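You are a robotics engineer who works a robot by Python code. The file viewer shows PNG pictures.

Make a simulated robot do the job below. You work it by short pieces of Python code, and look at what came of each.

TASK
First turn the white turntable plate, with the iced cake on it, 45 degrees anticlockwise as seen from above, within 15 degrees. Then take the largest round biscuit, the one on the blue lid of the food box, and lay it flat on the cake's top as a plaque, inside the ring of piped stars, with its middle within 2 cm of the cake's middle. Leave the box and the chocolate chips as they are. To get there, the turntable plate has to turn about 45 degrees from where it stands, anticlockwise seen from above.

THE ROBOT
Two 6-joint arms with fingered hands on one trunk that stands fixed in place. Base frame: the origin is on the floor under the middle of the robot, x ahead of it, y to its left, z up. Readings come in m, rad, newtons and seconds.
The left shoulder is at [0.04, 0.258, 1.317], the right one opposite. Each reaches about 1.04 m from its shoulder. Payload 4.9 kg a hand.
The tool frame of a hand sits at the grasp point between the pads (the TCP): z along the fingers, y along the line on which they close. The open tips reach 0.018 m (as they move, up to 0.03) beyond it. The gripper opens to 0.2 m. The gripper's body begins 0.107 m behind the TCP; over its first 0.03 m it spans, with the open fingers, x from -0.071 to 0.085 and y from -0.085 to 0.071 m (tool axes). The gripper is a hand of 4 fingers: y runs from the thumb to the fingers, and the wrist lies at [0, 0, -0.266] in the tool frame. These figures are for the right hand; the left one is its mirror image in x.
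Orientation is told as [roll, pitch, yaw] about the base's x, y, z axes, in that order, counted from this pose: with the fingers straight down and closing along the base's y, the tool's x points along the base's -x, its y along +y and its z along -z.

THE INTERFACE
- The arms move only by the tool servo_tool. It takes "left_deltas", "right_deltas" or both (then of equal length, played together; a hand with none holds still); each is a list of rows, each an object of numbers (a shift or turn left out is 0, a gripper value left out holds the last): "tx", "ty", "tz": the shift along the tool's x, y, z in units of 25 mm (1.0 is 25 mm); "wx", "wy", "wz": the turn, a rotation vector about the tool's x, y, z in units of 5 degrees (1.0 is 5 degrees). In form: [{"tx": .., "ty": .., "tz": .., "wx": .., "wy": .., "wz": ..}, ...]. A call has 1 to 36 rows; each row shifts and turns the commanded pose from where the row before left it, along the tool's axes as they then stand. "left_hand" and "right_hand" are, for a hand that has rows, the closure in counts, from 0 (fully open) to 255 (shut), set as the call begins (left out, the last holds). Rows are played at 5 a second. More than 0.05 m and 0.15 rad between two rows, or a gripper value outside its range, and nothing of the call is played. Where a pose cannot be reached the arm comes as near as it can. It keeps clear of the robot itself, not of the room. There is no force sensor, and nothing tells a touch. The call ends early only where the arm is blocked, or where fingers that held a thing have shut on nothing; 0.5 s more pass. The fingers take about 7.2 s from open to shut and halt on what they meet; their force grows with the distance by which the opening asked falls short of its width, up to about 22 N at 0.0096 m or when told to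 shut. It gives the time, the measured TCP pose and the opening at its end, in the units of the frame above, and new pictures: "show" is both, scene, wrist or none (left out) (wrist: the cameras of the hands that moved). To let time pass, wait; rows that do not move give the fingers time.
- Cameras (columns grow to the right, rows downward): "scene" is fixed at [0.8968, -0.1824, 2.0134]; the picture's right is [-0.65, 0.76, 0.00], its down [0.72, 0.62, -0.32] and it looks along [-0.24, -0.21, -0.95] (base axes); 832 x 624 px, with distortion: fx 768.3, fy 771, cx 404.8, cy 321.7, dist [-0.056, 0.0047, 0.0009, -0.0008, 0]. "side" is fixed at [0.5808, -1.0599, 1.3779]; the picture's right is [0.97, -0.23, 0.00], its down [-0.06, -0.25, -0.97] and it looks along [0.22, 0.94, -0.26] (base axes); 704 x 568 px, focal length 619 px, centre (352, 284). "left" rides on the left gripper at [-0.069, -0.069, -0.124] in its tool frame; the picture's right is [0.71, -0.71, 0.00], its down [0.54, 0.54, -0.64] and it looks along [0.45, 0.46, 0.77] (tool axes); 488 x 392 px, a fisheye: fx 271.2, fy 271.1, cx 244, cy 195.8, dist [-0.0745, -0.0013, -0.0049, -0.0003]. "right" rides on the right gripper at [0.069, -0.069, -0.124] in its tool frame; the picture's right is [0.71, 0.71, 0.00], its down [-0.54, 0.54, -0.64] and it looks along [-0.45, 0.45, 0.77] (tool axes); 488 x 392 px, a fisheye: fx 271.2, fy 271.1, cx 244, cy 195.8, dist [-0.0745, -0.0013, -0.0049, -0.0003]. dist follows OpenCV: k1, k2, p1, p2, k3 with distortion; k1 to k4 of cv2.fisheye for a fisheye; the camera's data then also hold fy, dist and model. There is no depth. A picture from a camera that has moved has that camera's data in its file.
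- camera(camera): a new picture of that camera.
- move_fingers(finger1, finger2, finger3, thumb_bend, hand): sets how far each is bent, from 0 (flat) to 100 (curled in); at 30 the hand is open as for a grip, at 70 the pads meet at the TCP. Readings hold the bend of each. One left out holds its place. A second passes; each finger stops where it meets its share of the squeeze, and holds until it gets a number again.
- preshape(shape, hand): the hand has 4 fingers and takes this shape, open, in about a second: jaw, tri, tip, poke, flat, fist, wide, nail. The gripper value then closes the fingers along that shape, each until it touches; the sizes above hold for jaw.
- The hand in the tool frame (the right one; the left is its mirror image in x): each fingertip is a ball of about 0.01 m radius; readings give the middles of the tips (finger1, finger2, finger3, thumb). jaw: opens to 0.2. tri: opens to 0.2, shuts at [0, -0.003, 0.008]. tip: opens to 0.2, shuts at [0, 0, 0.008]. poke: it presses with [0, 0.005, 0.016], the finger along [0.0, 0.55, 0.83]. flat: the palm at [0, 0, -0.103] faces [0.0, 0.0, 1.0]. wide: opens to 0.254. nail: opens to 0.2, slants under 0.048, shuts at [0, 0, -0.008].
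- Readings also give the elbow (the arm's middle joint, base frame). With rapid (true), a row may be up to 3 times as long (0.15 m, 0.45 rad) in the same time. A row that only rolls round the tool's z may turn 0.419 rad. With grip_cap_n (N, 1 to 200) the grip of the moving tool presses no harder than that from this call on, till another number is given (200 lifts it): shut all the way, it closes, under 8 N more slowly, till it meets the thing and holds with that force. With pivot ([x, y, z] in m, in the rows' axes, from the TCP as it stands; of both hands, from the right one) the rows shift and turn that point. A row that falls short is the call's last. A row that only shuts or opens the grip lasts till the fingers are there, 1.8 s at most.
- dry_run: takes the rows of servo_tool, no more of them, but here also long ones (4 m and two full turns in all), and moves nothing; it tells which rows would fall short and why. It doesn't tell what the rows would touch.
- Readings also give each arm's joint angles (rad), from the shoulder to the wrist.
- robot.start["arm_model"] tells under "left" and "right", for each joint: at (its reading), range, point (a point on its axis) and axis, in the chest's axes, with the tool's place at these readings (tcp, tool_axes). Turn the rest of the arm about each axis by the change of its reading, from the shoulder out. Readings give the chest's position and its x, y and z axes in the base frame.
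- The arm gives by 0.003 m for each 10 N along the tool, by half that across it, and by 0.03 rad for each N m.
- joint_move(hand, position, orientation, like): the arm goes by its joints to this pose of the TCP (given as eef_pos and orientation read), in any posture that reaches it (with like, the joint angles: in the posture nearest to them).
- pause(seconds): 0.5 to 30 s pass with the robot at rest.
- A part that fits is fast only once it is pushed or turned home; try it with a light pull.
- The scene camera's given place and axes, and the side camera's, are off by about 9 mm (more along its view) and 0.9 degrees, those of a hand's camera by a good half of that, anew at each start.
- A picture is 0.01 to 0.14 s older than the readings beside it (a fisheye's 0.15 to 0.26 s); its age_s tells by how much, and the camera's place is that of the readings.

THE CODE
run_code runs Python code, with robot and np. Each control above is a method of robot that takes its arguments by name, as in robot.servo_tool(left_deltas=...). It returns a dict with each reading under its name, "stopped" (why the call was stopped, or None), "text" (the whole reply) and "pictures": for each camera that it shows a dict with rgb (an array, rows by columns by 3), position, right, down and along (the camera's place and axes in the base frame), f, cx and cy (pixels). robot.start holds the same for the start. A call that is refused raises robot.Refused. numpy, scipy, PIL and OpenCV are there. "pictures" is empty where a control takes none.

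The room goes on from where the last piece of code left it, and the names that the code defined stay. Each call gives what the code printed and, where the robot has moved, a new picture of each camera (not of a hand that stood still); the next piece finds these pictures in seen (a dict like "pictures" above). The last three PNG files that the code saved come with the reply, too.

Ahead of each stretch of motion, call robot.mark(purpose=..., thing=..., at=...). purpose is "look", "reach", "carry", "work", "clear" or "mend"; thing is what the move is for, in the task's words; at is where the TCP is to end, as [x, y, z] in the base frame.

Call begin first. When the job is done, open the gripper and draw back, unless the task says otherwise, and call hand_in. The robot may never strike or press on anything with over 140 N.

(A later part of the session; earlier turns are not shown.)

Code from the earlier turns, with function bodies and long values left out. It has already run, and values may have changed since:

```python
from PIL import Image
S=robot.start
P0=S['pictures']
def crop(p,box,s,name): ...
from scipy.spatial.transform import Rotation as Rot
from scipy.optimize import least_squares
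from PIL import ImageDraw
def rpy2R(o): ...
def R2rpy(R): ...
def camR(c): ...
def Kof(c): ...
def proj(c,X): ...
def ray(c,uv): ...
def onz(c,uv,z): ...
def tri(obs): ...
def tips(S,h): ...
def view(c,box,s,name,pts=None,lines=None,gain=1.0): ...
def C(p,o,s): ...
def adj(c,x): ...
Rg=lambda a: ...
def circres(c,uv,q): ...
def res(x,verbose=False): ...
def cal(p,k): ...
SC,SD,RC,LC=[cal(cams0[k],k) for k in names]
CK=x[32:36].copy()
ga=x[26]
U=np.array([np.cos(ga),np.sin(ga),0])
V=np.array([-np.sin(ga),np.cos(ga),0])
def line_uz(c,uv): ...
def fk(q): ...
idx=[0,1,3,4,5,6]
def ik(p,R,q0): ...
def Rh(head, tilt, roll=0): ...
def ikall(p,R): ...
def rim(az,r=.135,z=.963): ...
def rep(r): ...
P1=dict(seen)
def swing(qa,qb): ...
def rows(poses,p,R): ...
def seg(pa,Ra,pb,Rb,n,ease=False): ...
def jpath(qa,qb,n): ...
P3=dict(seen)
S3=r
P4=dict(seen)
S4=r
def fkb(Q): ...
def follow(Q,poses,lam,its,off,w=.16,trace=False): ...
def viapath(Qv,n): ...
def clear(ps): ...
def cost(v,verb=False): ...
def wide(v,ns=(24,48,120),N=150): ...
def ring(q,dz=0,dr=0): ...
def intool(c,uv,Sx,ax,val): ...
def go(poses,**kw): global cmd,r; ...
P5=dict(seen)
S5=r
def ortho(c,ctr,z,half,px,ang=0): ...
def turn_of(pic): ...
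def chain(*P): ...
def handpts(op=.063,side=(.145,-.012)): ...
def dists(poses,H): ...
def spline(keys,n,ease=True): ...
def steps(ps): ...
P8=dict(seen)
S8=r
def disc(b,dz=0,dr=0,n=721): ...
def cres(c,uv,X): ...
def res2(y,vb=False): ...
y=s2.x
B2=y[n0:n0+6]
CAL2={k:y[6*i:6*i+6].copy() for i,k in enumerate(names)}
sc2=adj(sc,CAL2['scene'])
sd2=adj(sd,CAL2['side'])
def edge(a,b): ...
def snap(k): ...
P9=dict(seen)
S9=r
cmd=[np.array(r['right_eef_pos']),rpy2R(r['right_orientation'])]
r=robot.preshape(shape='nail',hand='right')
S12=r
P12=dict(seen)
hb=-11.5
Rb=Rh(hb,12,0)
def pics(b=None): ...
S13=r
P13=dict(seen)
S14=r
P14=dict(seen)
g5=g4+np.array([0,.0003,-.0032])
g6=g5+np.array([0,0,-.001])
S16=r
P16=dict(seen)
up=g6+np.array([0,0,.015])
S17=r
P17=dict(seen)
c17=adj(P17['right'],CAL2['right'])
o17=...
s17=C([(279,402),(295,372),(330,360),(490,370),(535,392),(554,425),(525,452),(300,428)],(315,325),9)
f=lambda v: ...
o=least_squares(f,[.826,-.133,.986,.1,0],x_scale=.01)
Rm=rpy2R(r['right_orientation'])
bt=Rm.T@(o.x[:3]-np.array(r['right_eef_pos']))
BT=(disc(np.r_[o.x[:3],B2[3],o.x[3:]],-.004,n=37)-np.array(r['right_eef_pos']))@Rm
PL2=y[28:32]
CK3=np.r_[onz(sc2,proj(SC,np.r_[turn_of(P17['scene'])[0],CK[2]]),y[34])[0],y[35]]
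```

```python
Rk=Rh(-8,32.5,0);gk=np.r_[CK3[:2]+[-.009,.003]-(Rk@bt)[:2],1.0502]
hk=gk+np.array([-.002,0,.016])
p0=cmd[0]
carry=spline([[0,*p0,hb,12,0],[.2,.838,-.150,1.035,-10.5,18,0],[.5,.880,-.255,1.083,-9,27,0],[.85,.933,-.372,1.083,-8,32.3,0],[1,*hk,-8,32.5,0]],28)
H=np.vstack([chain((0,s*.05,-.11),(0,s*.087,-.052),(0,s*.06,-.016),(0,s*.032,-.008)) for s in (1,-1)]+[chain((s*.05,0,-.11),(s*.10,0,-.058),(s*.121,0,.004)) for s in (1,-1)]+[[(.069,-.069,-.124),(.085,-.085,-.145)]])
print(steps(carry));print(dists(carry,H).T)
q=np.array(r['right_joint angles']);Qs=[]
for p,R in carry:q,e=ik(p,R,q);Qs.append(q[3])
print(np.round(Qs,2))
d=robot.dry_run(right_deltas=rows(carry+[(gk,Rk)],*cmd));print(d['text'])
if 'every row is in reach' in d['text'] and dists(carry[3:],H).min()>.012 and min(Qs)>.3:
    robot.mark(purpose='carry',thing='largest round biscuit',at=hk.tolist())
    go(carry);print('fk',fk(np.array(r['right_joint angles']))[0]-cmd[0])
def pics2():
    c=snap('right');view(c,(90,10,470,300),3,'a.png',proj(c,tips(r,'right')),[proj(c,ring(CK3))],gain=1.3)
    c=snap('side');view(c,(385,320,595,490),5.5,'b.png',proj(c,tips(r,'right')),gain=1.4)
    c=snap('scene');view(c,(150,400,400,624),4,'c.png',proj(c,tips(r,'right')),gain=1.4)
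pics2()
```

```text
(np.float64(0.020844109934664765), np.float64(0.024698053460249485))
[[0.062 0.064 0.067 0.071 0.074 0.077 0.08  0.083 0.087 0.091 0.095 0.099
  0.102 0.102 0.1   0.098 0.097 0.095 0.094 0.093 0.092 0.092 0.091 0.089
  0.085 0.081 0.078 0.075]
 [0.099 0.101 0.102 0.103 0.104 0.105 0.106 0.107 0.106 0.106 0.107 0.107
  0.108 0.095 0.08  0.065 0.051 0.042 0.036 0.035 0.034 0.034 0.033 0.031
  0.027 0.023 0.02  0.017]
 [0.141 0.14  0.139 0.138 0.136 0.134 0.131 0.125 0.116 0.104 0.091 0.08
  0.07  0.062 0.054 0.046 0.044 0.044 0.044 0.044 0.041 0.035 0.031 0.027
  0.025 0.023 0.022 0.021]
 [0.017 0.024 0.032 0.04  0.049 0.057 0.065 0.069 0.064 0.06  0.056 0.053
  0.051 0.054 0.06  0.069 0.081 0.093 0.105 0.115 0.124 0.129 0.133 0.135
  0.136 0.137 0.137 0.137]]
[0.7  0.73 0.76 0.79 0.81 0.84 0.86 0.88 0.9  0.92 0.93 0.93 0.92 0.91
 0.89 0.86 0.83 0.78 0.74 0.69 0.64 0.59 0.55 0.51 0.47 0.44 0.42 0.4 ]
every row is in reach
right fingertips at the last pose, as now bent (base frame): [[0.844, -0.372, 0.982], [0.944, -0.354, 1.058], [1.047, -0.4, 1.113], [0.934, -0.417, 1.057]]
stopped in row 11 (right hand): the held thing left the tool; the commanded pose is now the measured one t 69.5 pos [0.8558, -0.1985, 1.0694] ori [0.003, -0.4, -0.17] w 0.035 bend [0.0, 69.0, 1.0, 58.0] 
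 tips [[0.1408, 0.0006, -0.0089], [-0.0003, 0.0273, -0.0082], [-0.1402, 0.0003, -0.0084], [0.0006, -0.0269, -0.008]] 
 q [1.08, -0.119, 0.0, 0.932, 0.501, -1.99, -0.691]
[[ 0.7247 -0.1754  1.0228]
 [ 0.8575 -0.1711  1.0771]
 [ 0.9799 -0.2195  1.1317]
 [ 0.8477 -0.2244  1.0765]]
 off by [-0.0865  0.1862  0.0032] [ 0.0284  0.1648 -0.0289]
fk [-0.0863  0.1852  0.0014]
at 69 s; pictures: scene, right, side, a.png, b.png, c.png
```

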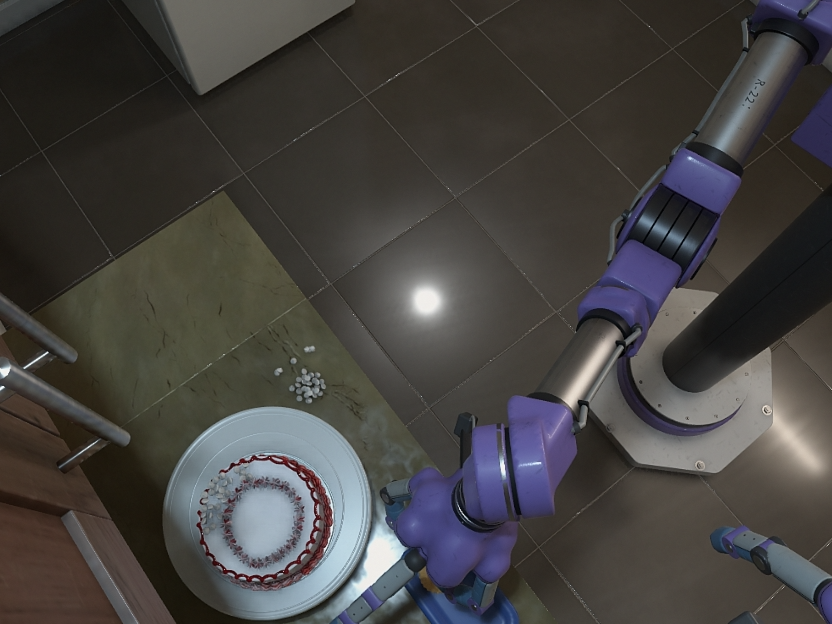

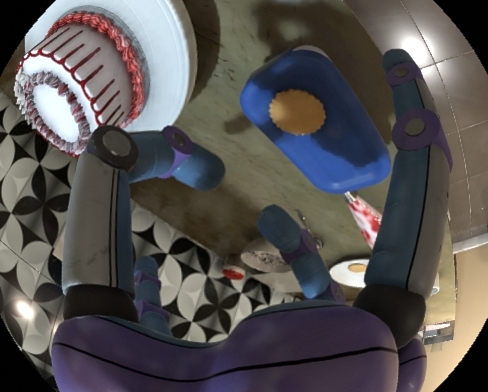

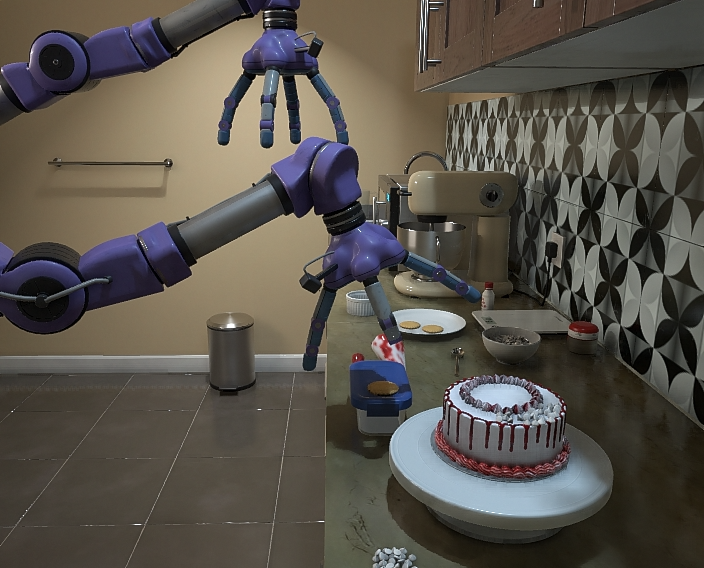

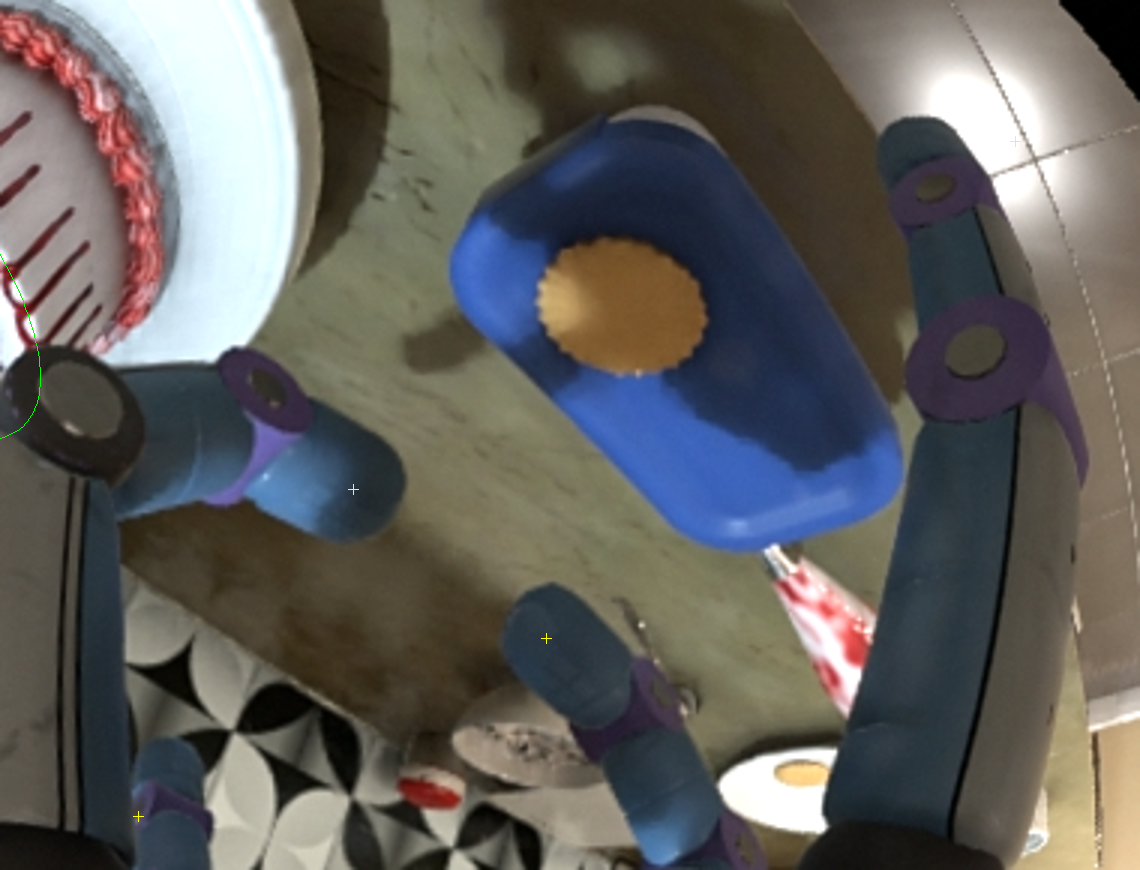

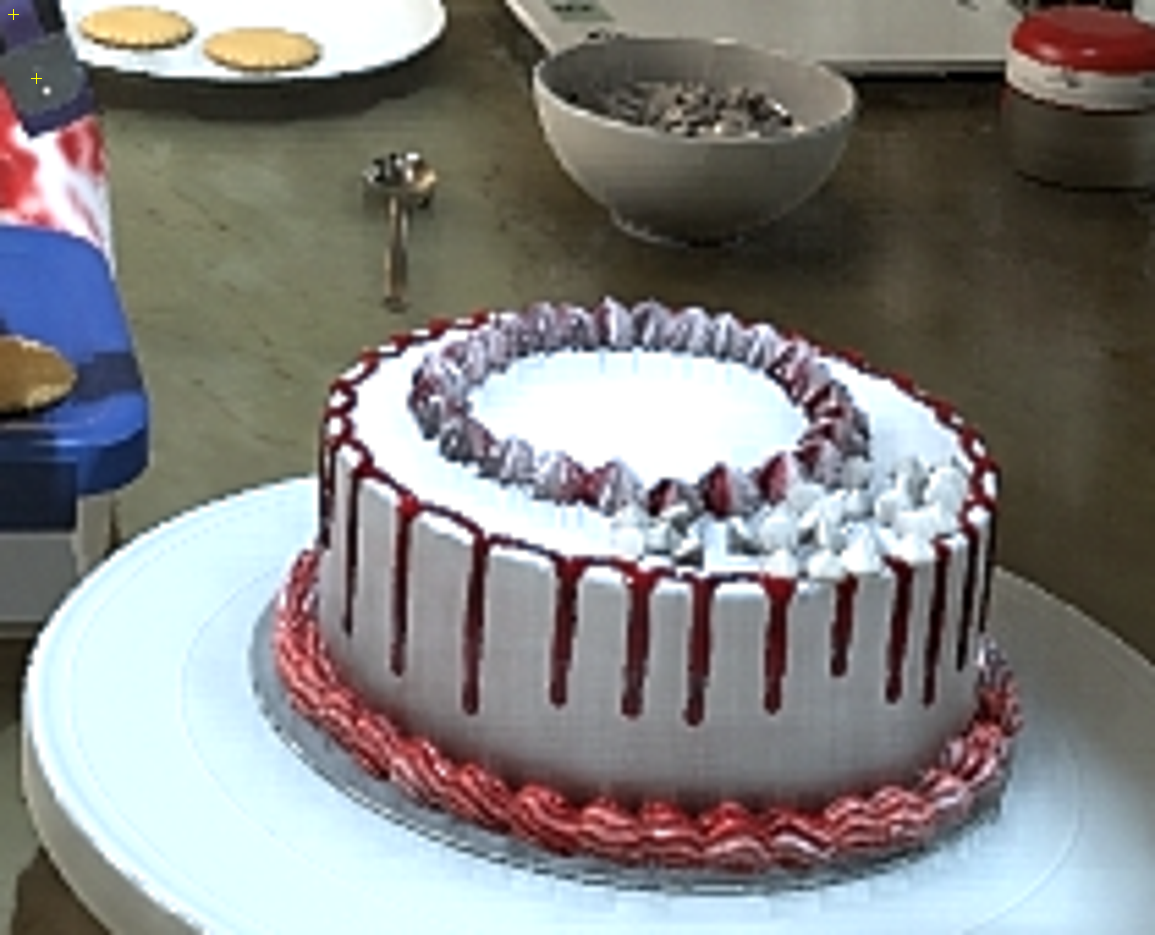

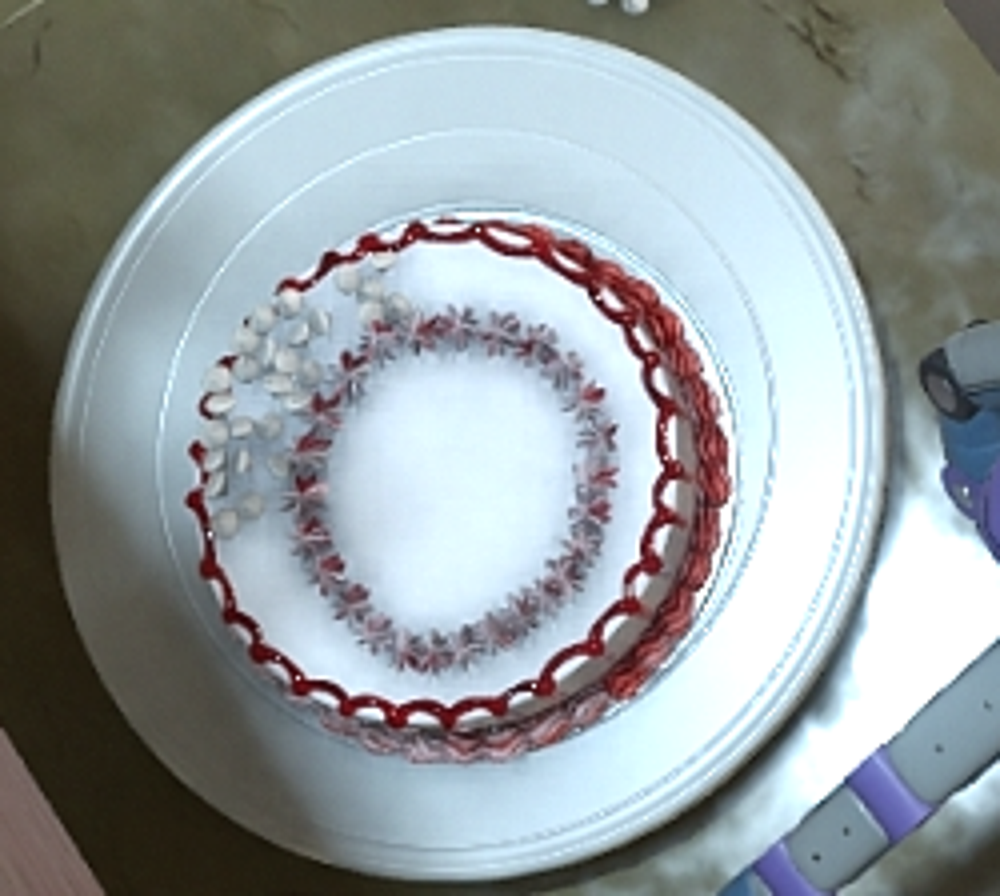

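```python
S18=r;P18=dict(seen)
cmd=[np.array(r['right_eef_pos']),rpy2R(r['right_orientation'])]
def avg(k,n=6):
    ps=[robot.camera(camera=k)['pictures'][k] for _ in range(n)];c=adj(ps[-1],CAL2[k]);c['rgb']=np.mean([p['rgb'] for p in ps[1:]],0);c['position']=np.mean([adj(p,CAL2[k])['position'] for p in ps],0);return c
c18=avg('right');d18=avg('side',3)
view(c18,(150,115,330,275),7,'a.png',proj(c18,tips(r,'right')),gain=2.0)
view(c18,(255,75,340,150),13,'b.png',gain=1.6)
view(d18,(345,355,420,425),13,'c.png',gain=1.8)
print(robot.dry_run(right_deltas=[{'tx':0}])['text'])
```

```text
every row is in reach
right fingertips at the last pose, as now bent (base frame): [[0.725, -0.176, 1.021], [0.858, -0.172, 1.075], [0.98, -0.22, 1.13], [0.849, -0.225, 1.075]]
at 69 s; pictures: scene, side, a.png, b.png, c.png
```

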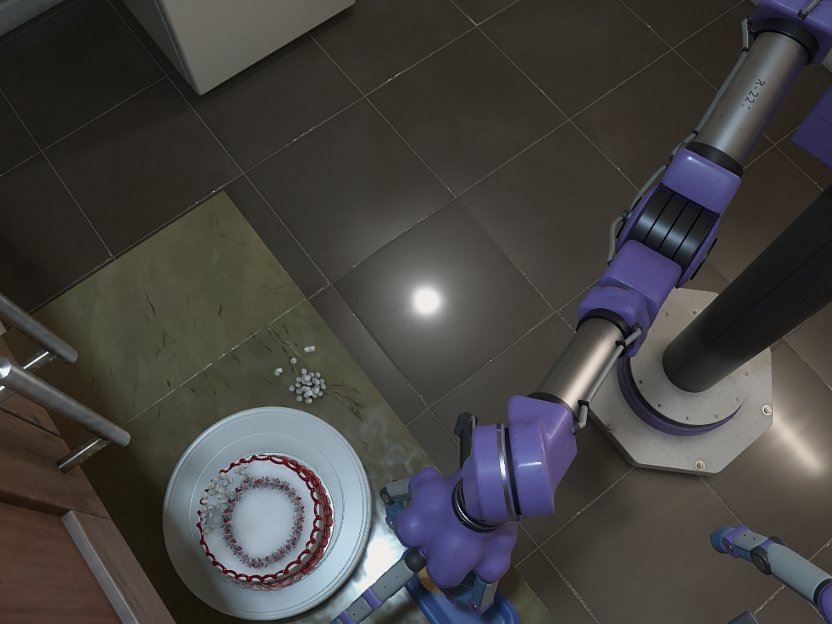

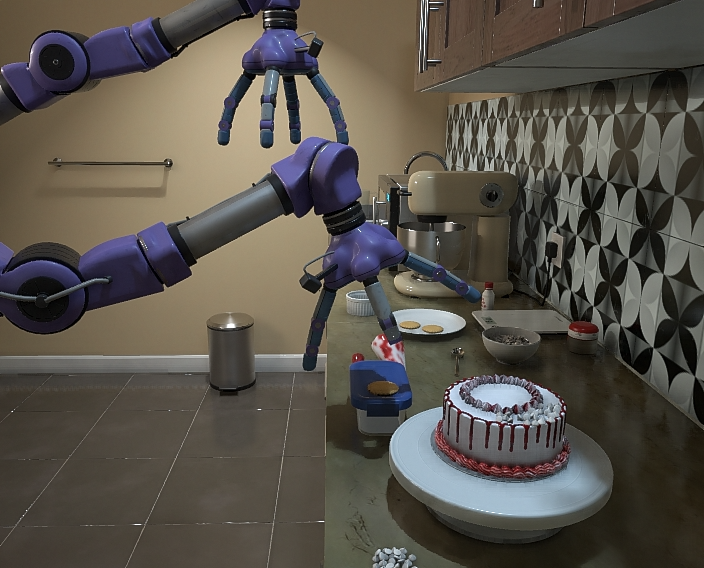

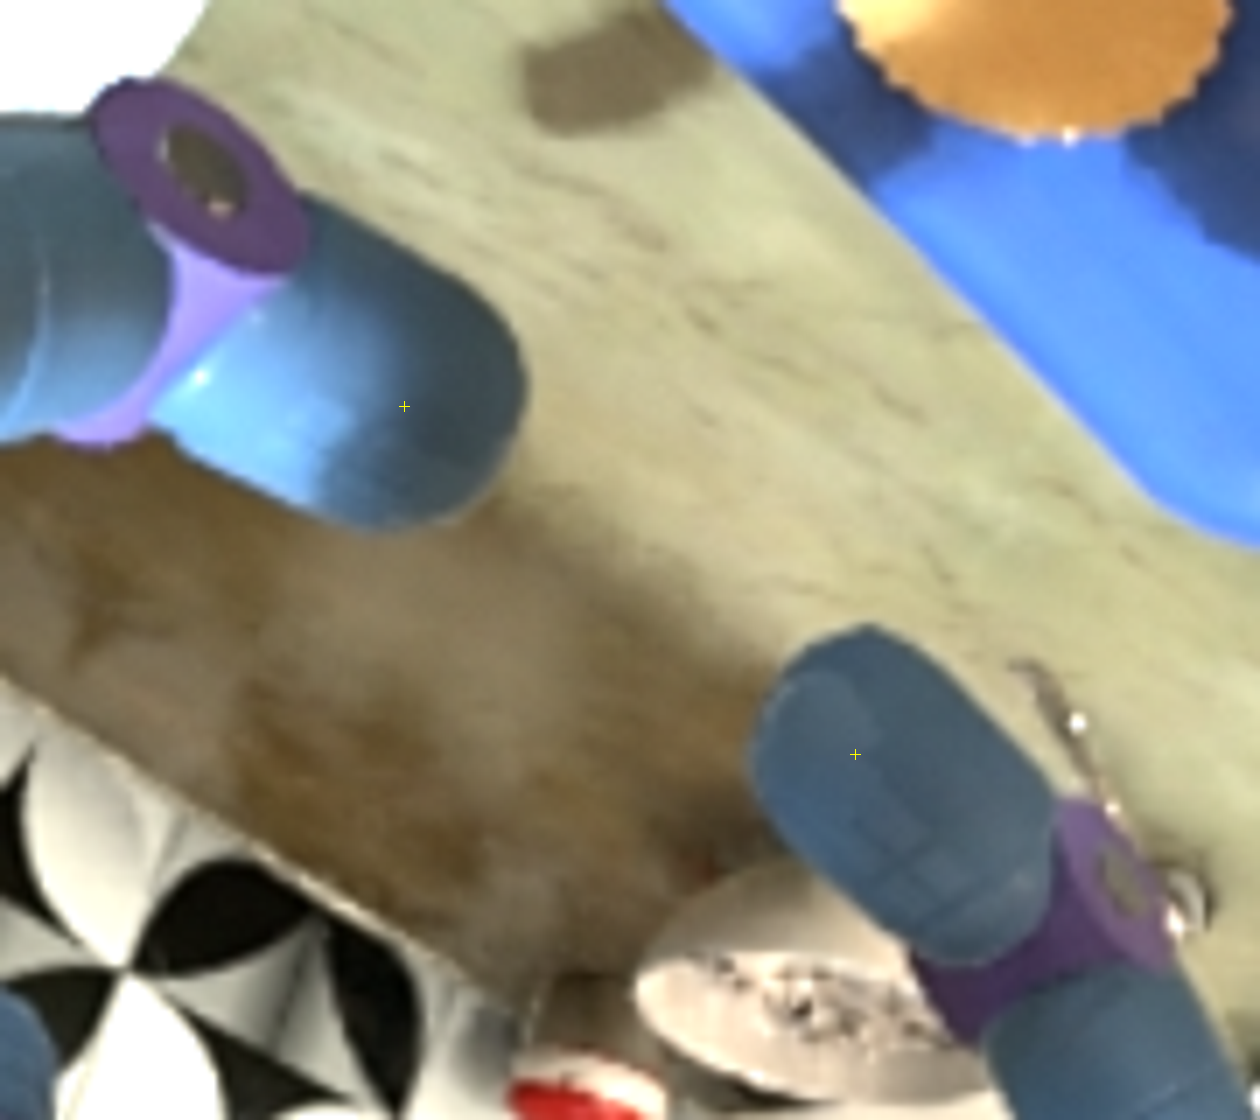

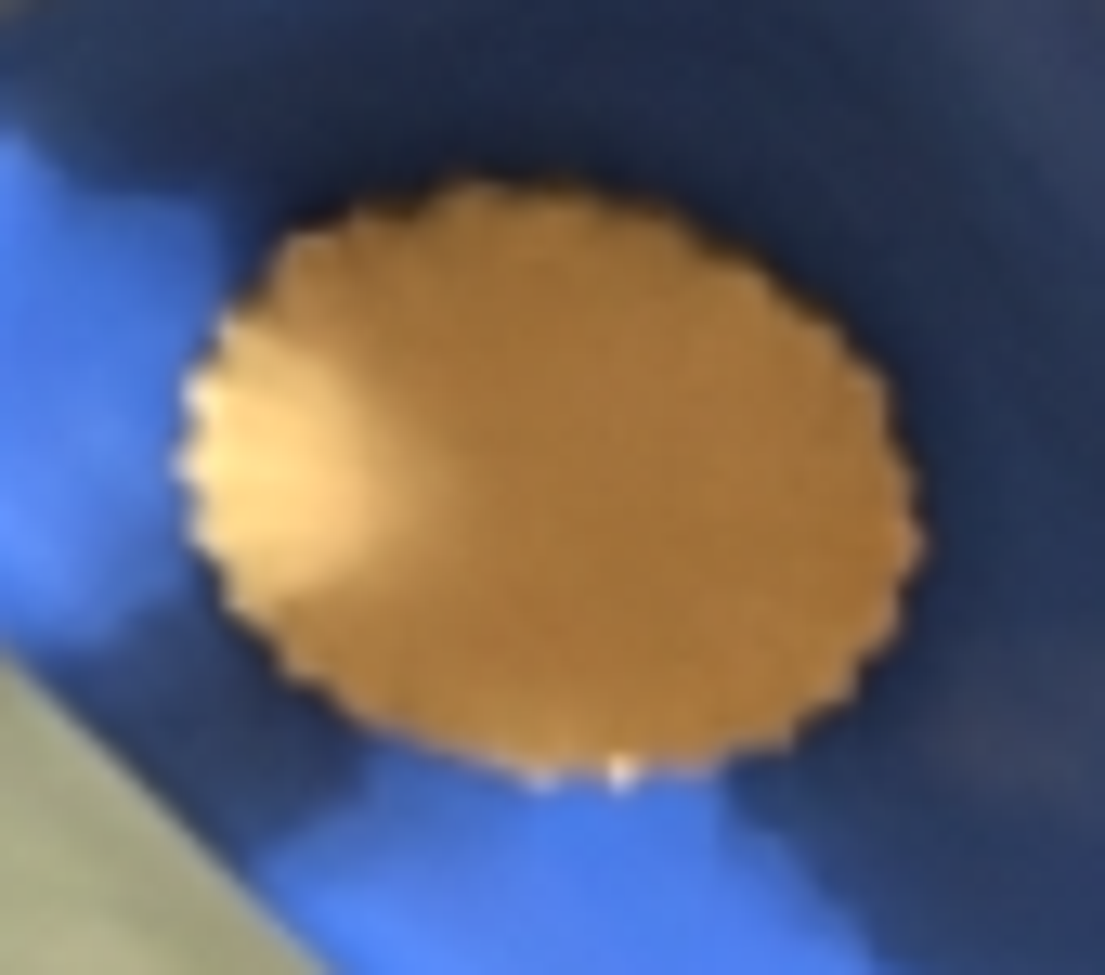

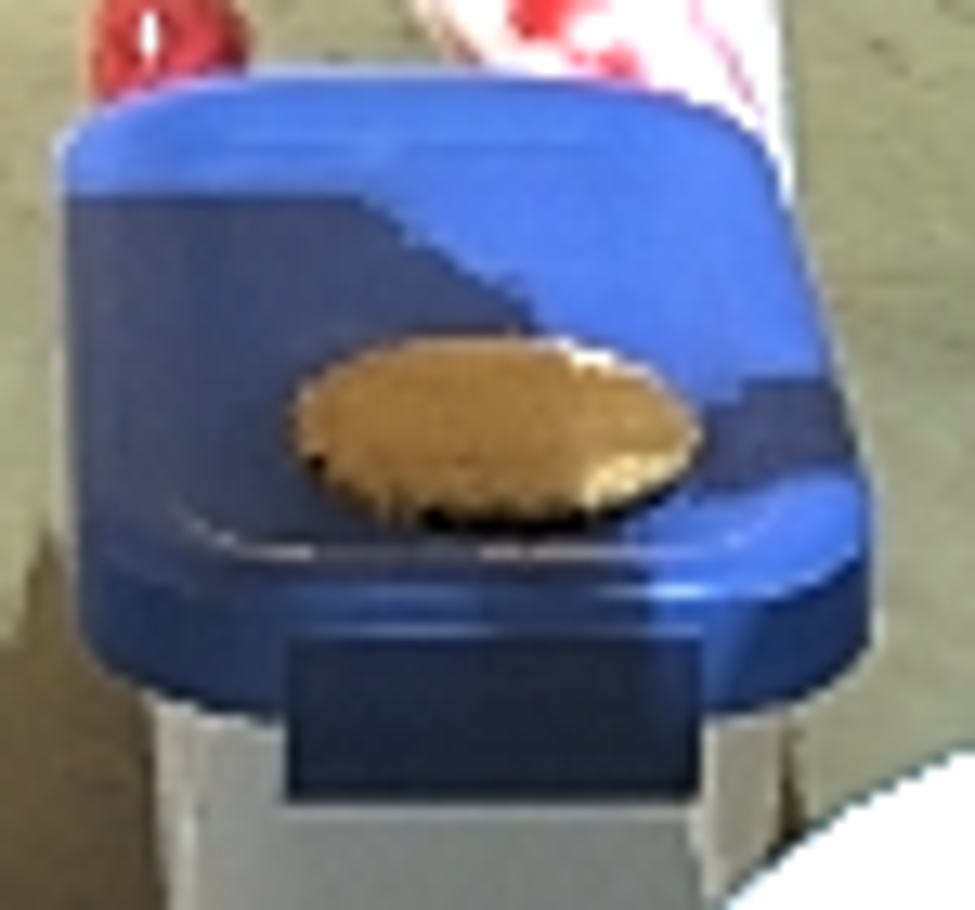

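```python
o18=C([(178,465),(200,530),(232,605),(290,670),(365,725),(450,760),(540,782),(700,772),(790,742),(850,692),(895,625),(920,540),(883,385),(835,325),(765,268),(675,218),(560,190),(470,186),(370,210),(295,240),(228,318)],(255,75),13)
s18=C([(293,415),(320,375),(390,343),(490,335),(600,348),(670,385),(700,435),(665,485),(580,510),(480,510),(380,495),(320,458)],(345,355),13)
f=lambda v:np.r_[cres(c18,o18,disc(np.r_[v[:3],B2[3],v[3:]])),cres(sd2,s18,disc(np.r_[v[:3],B2[3],v[3:]]))*2]
o=least_squares(f,[.85,-.17,.968,0,0],x_scale=.01);print(o.x,np.degrees(o.x[3:]),np.round(o.fun,1));B3=np.r_[o.x[:3],B2[3],o.x[3:]];print('u,v',B3[:3]@U,B3[:3]@V)
for xx in (0,.004): print('nail corner f2',xx,intool(c18,C([(868,623),(780,680),(750,765)],(150,115),7),S18,0,xx))
print('DIPs',intool(c18,C([(204,168),(1122,878)],(150,115),7),S18,0,.012))
print('lid end v',onz(sc2,C([(225,245),(262,290),(295,335)],(380,500),6),.966)@V)
# creep between closing and first lift
A=np.asarray(P16['right']['rgb']);B=np.asarray(P17['right']['rgb'])
m=lambda I:np.clip((I[...,0].astype(float)-I[...,2]+10)/50,0,1)[150:230,195:295]
for I in (A,B):
    w=m(I);yy,xx=np.mgrid[:80,:100];print(w.sum(),(w*xx).sum()/w.sum(),(w*yy).sum()/w.sum())
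print(proj(c17,o.x[:3]*0+[.8261,-.1327,.984])-proj(c17,[.8261,-.1327,.985]))
view(adj(P0['side'],CAL2['side']),(160,300,205,348),22,'a.png',gain=2.2)
view(adj(P3['scene'],CAL2['scene']),(290,305,335,340),24,'b.png',gain=1.8)
view(adj(P1['side'],CAL2['side']),(190,275,245,328),20,'c.png',gain=2.0)
```

```text
[ 0.8533 -0.1736  0.9687 -0.0144  0.0374] [-0.8238  2.1426] [ 1.   0.4  0.9  0.9  0.9  0.6  0.5  0.2  0.5  0.1 -0.1  0.1  0.2 -0.1
 -0.3 -0.2 -0.3 -0.1 -0.3  0.3 -0.2  1.2  0.5  0.2 -0.6 -0.7 -1.7 -1.
  0.6  0.4 -0.2  0.6  0.2]
u,v 0.8707772685538011 0.002662814361780772
nail corner f2 0 [[ 0.      0.0316  0.0131]
 [ 0.      0.0169 -0.0061]
 [ 0.      0.0122 -0.0199]]
nail corner f2 0.004 [[ 0.004   0.0259  0.0054]
 [ 0.004   0.0121 -0.0127]
 [ 0.004   0.0076 -0.0258]]
DIPs [[ 0.012  -0.0534 -0.0176]
 [ 0.012   0.05   -0.0178]]
lid end v [-0.045  -0.0324 -0.0204]
3674.88 54.45603665970045 38.007064176245215
3485.1800000000003 52.50322221520839 39.01197642589479
[[ 0.2279 -1.1968]]
at 69 s; pictures: a.png, b.png, c.png
```

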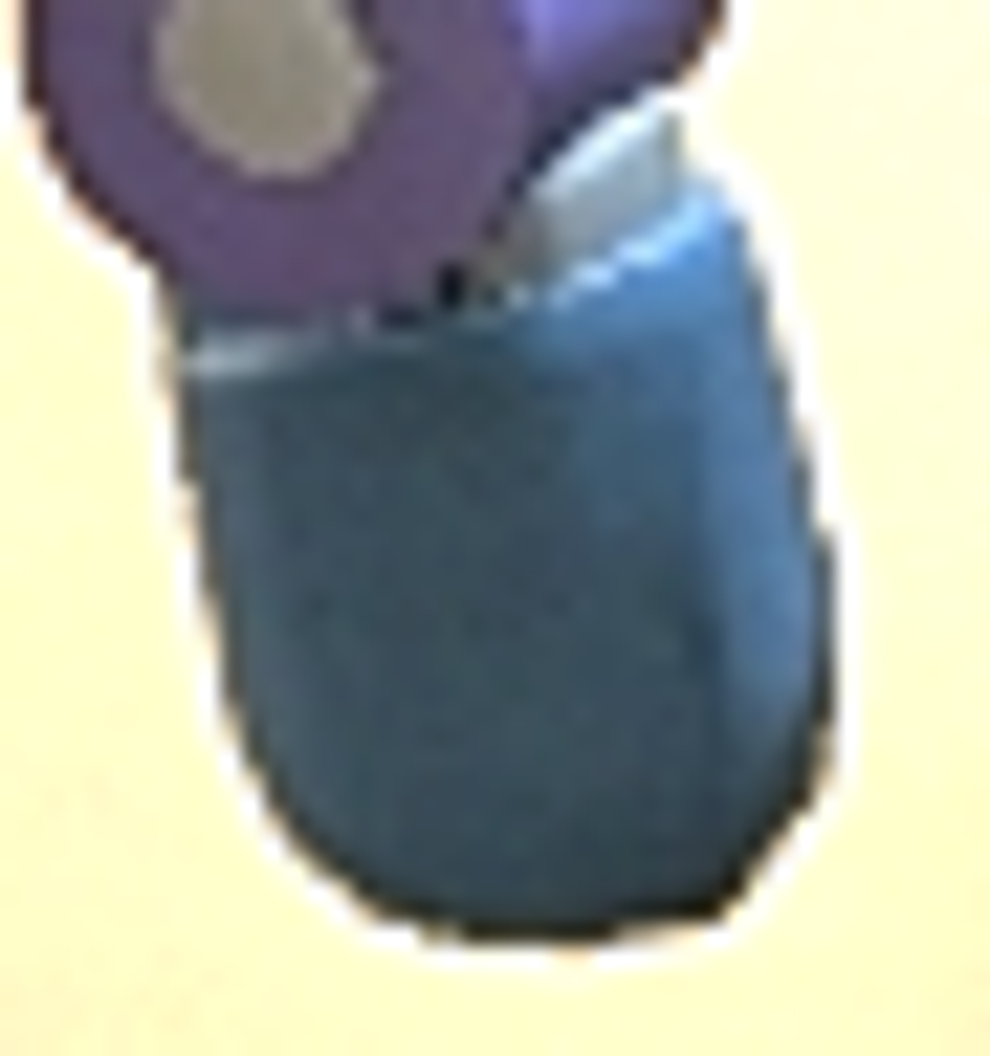

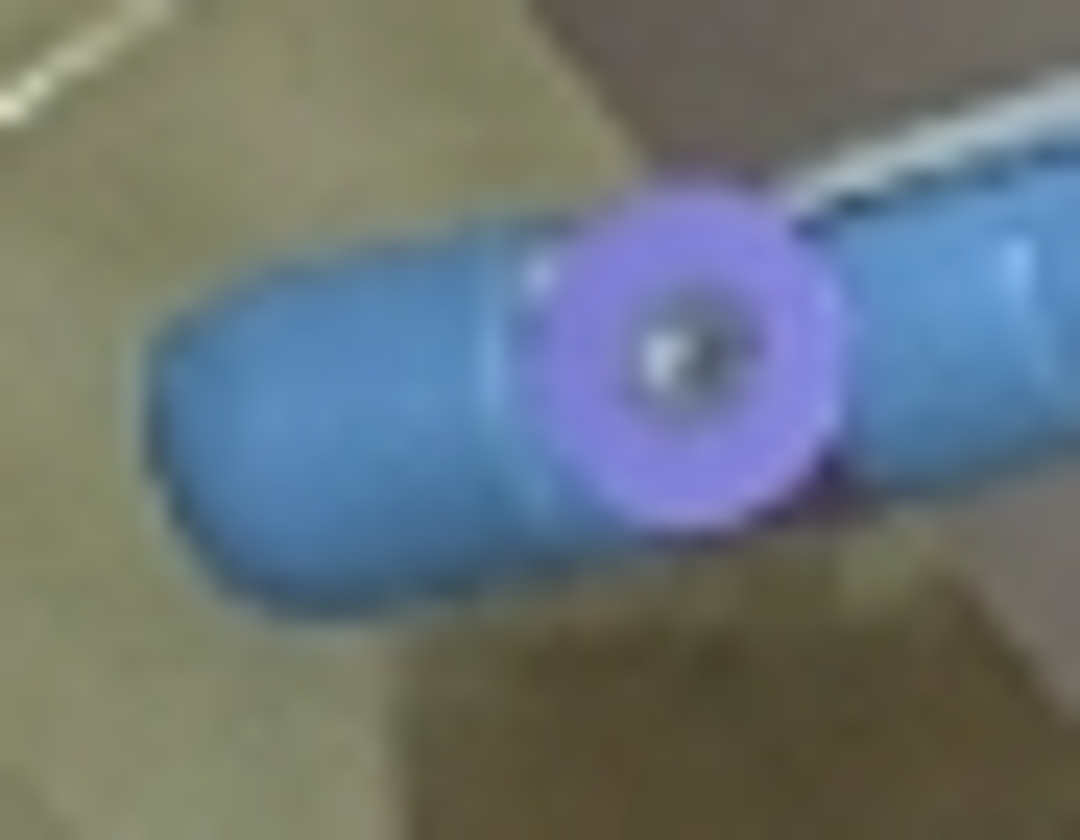

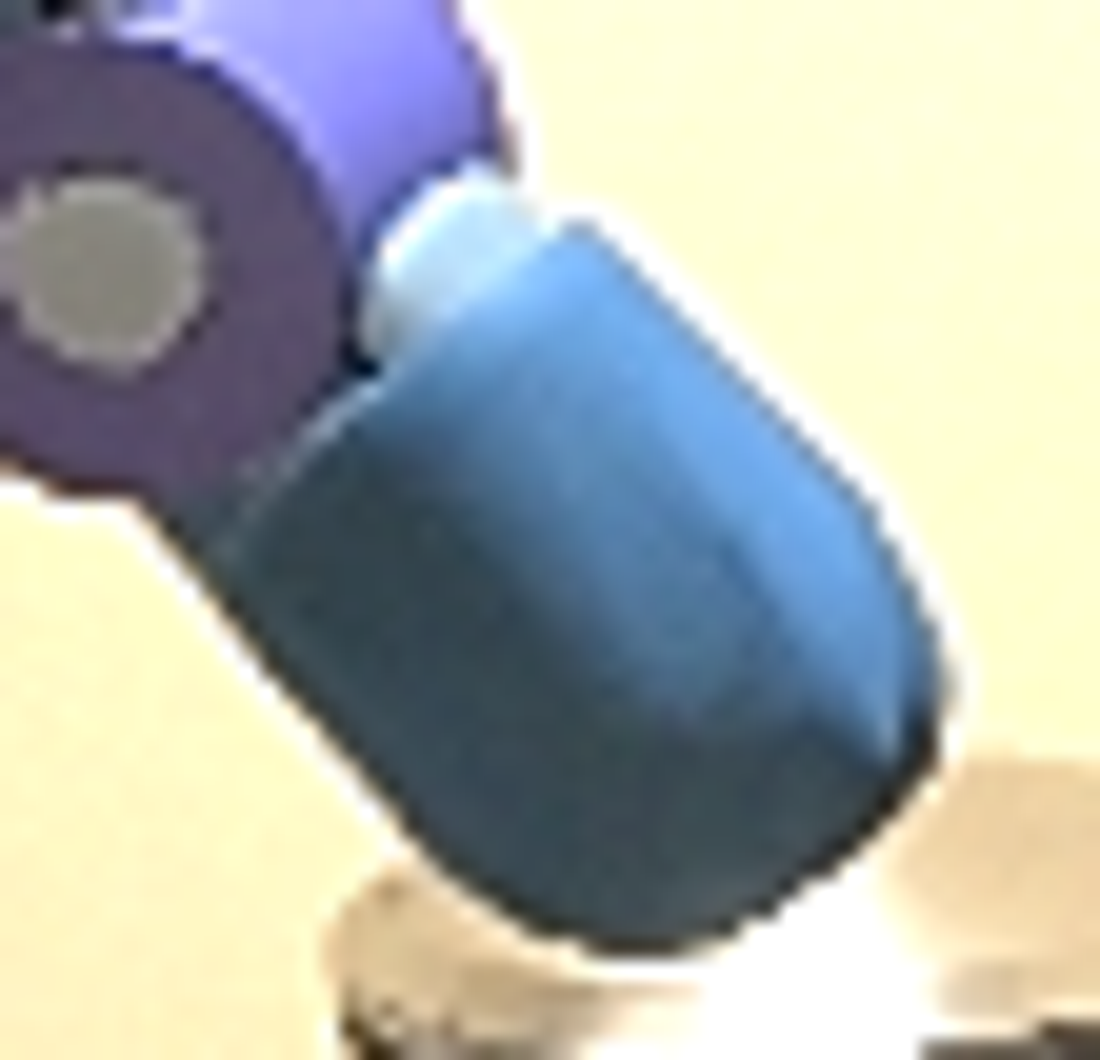

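```python
def sync(r):
    # commanded pose after a stop: measured pose, refined by the dry run's fingertip places
    global cmd
    p=np.array(r['right_eef_pos']);R=rpy2R(r['right_orientation']);ds=[]
    for k in range(5):
        dp=np.full(3,.0002*k);F=np.array(robot.dry_run(right_deltas=rows([(p+dp,R)],p,R))['right fingertips at the last pose, as now bent (base frame)'])
        ds.append((F-dp-tips(r,'right'))[[1,3]].mean(0))
    cmd=[p+np.mean(ds,0),R];print('sync',np.mean(ds,0))
sync(r)
hd=np.degrees(ga)+45;Rn=Rh(hd,16,0)
h3=np.r_[B3[:2],.985]
mv=spline([[0,*cmd[0],-9.8,23,0],[.65,*(h3+[0,-.002,.025]),hd-6,17,0],[1,*h3,hd,16,0]],12)
Hn=np.vstack([chain((0,s*.05,-.11),(0,s*.087,-.052),(0,s*.061,-.016),(0,s*.036,-.004)) for s in (1,-1)]+[chain((s*.05,0,-.11),(s*.146,0,-.013)) for s in (1,-1)]+[[(.069,-.069,-.124),(.085,-.085,-.145)]])
print(steps(mv),dists(mv,Hn).min(0),dists([(h3-[0,0,.02],Rn)],Hn),dists([(h3-[0,0,.02],Rn)],H),ik(h3-[0,0,.02],Rn,r['right_joint angles']))
d=robot.dry_run(right_deltas=rows(mv+[(h3-[0,0,.02],Rn)],*cmd));print(d['text'])
if 'every row is in reach' in d['text'] and steps(mv)[1]<.15:
    robot.mark(purpose='mend',thing='largest round biscuit',at=h3.tolist())
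    go(mv,right_hand=186);print('fk',fk(np.array(r['right_joint angles']))[0]-cmd[0])
    c19=avg('right',4);view(c19,(130,60,370,280),5,'a.png',proj(c19,tips(r,'right')),[proj(c19,disc(B3))],gain=1.8)
    c=snap('side');view(c,(325,325,445,435),9,'b.png',proj(c,tips(r,'right')),gain=1.6)
```

```text
sync [ 0.0007 -0.0004 -0.0015]
(np.float64(0.0095497136169026), np.float64(0.1072164094098135)) [0.035 0.041 0.058 0.011] [[ 0.015  0.029  0.058 -0.009]] [[ 0.005  0.029  0.058 -0.005]] (array([ 1.157 , -0.061 ,  0.    ,  0.5532,  0.6645, -1.7705, -1.5486]), np.float64(2.8786628994617947e-09))
every row is in reach
right fingertips at the last pose, as now bent (base frame): [[0.738, -0.249, 0.935], [0.837, -0.152, 0.973], [0.964, -0.101, 1.011], [0.866, -0.197, 0.973]]
None t 72.3 pos [0.8534, -0.1738, 0.9846] ori [0.001, -0.28, 0.587] w 0.0529 bend [0.0, 62.0, 0.0, 54.0] 
 tips [[0.1458, -0.0007, -0.0133], [-0.0001, 0.0371, -0.0033], [-0.1459, 0.0005, -0.0135], [0.0003, -0.0377, -0.0038]] 
 q [1.162, -0.061, 0.0, 0.593, 0.695, -1.831, -1.52]
[[ 0.7341 -0.254   0.9571]
 [ 0.8322 -0.1434  0.9878]
 [ 0.9668 -0.0978  1.0379]
 [ 0.8732 -0.2059  0.9881]]
 off by [ 0.0001 -0.0002 -0.0004] [ 0.0012 -0.0001  0.0056]
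fk [-0.0008  0.0002 -0.0003]
at 72 s; pictures: scene, right, side, a.png, b.png
```

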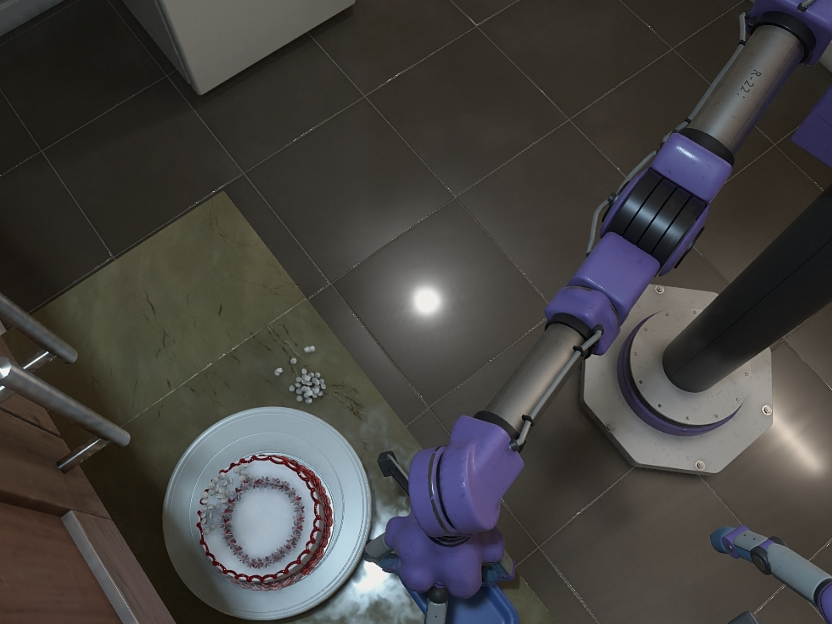

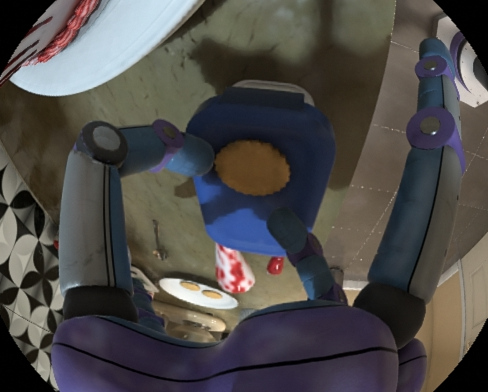

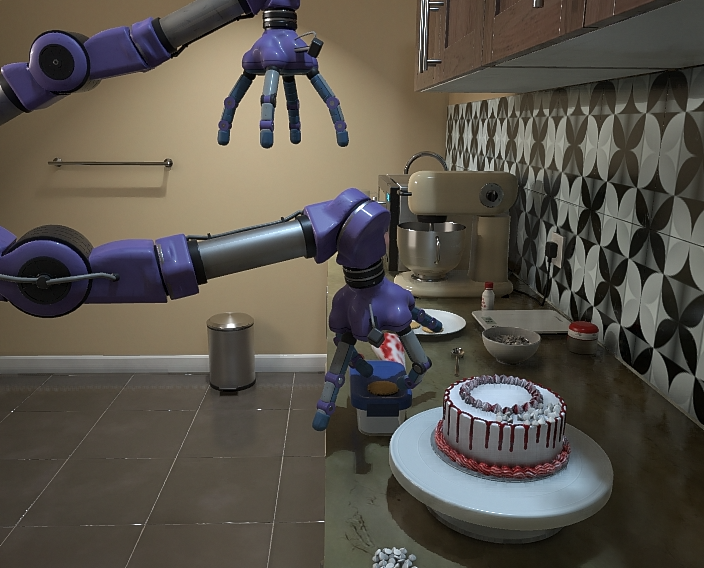

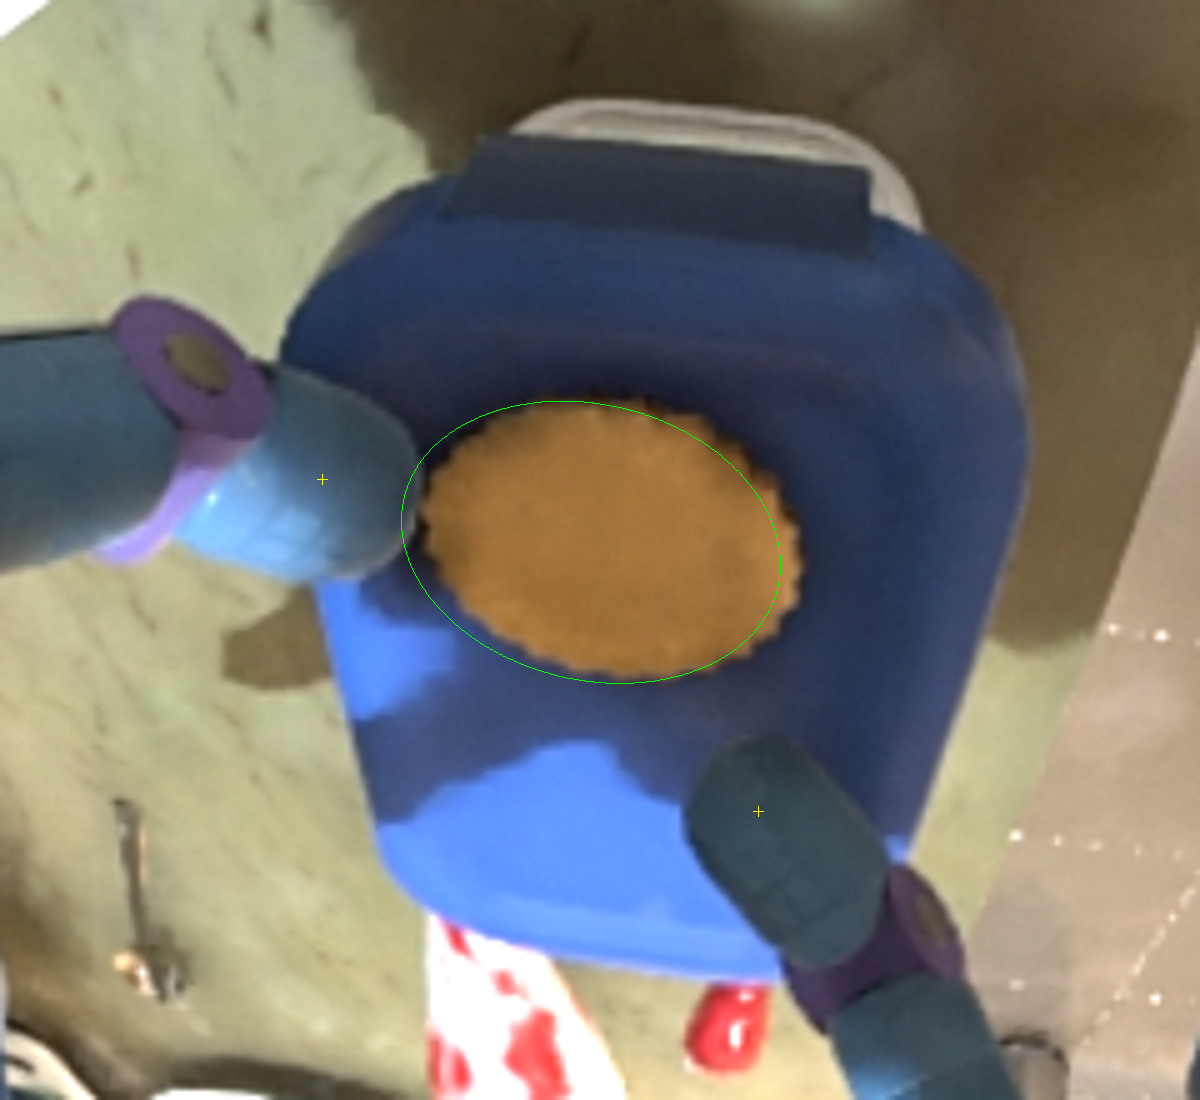

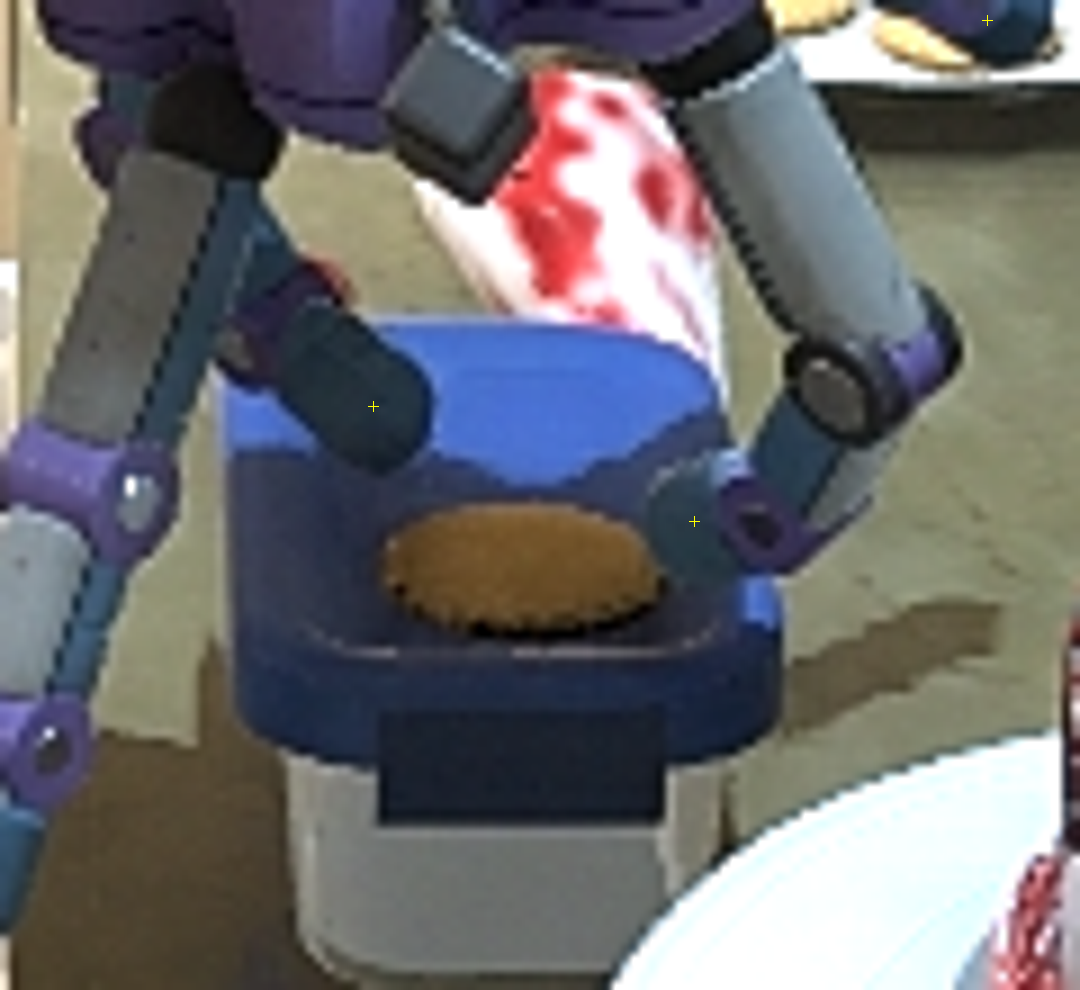

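```python
S19=r
# hand camera in the tool frame, averaged over earlier pictures
pairs=[(P0,S),(P3,S3),(P4,S4),(P5,S5),(P8,S8),(P9,S9),(P12,S12),(P13,S13),(P14,S14),(P16,S16),(P17,S17)]
ct=np.array([rpy2R(s['right_orientation']).T@(adj(p['right'],CAL2['right'])['position']-s['right_eef_pos']) for p,s in pairs]);print(ct.mean(0),ct.std(0))
cR=Rot.from_matrix([camR(adj(p['right'],CAL2['right']))@rpy2R(s['right_orientation']) for p,s in pairs]).mean().as_matrix();ct=ct.mean(0)
def pose(r):
    p,R,_=fk(np.array(r['right_joint angles']));return (p+np.array(r['right_eef_pos']))/2,Rot.from_matrix([R,rpy2R(r['right_orientation'])]).mean().as_matrix()
def handcam(c,r):
    p,R=pose(r);c=dict(c);c['position']=p+R@ct;c['right'],c['down'],c['along']=cR@R.T;return c
c19b=handcam(c19,r);print(c19b['position']-c19['position'])
o19=C([(424,525),(432,565),(462,612),(520,650),(570,668),(640,679),(720,667),(778,627),(802,565),(780,500),(715,430),(650,408),(580,403),(500,423),(440,470)],(130,60),5)
f=lambda v:np.r_[cres(c19b,o19,disc(np.r_[v[:3],B2[3],v[3:]])),cres(sd2,s18,disc(np.r_[v[:3],B2[3],v[3:]]))*1.5,v[3:]/.02,(v[2]-.9685)/.0005]
o=least_squares(f,[.85,-.17,.968,0,0],x_scale=.01);print(o.x,np.degrees(o.x[3:]),np.round(o.fun,1));B3=np.r_[o.x[:3],B2[3],o.x[3:]];print('u,v',B3[:3]@U,B3[:3]@V)
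def uvimg(c,z,name,marks,gain=2):
    ctr=.86*U+0*V;a=ortho(c,ctr,z,.07,.00014,ga)[0];im=Image.fromarray(np.clip(a*float(gain),0,255).astype(np.uint8));d=ImageDraw.Draw(im)
    for u,v,rr in marks:
        X,Y,k=500+(u-.86)/.00014,500-v/.00014,rr/.00014;d.ellipse([X-k,Y-k,X+k,Y+k],outline=(0,255,0))
    im.save(name)
tu,tv=.8350,-.0280;e=.0345*.7071
mk=[(B3[:3]@U,B3[:3]@V,.0253),(tu,tv,.0253),(tu,tv,.001),(tu+e,tv-e,.0098),(tu-e,tv+e,.0098)]
uvimg(c19b,.967,'a.png',mk,2.4);uvimg(sc2,.967,'b.png',mk,1.3)
```

```text
[ 0.0744 -0.0729 -0.1307] [0.0007 0.0007 0.0011]
[-0.0005 -0.0003 -0.0006]
[ 0.8497 -0.1745  0.9686 -0.0042  0.0105] [-0.2393  0.6038] [-1.1 -0.6  0.1 -0.4 -0.6 -0.3  0.   0.   0.3 -0.1  1.6  0.7 -0.2 -1.4
 -1.4 -1.9 -0.5  0.6  0.8  1.5  1.5  2.   1.6  0.6 -0.4 -0.6 -2.  -0.2
  0.5  0.1]
u,v 0.8674480562769006 0.0010487054983005471
at 72 s; pictures: a.png, b.png
```

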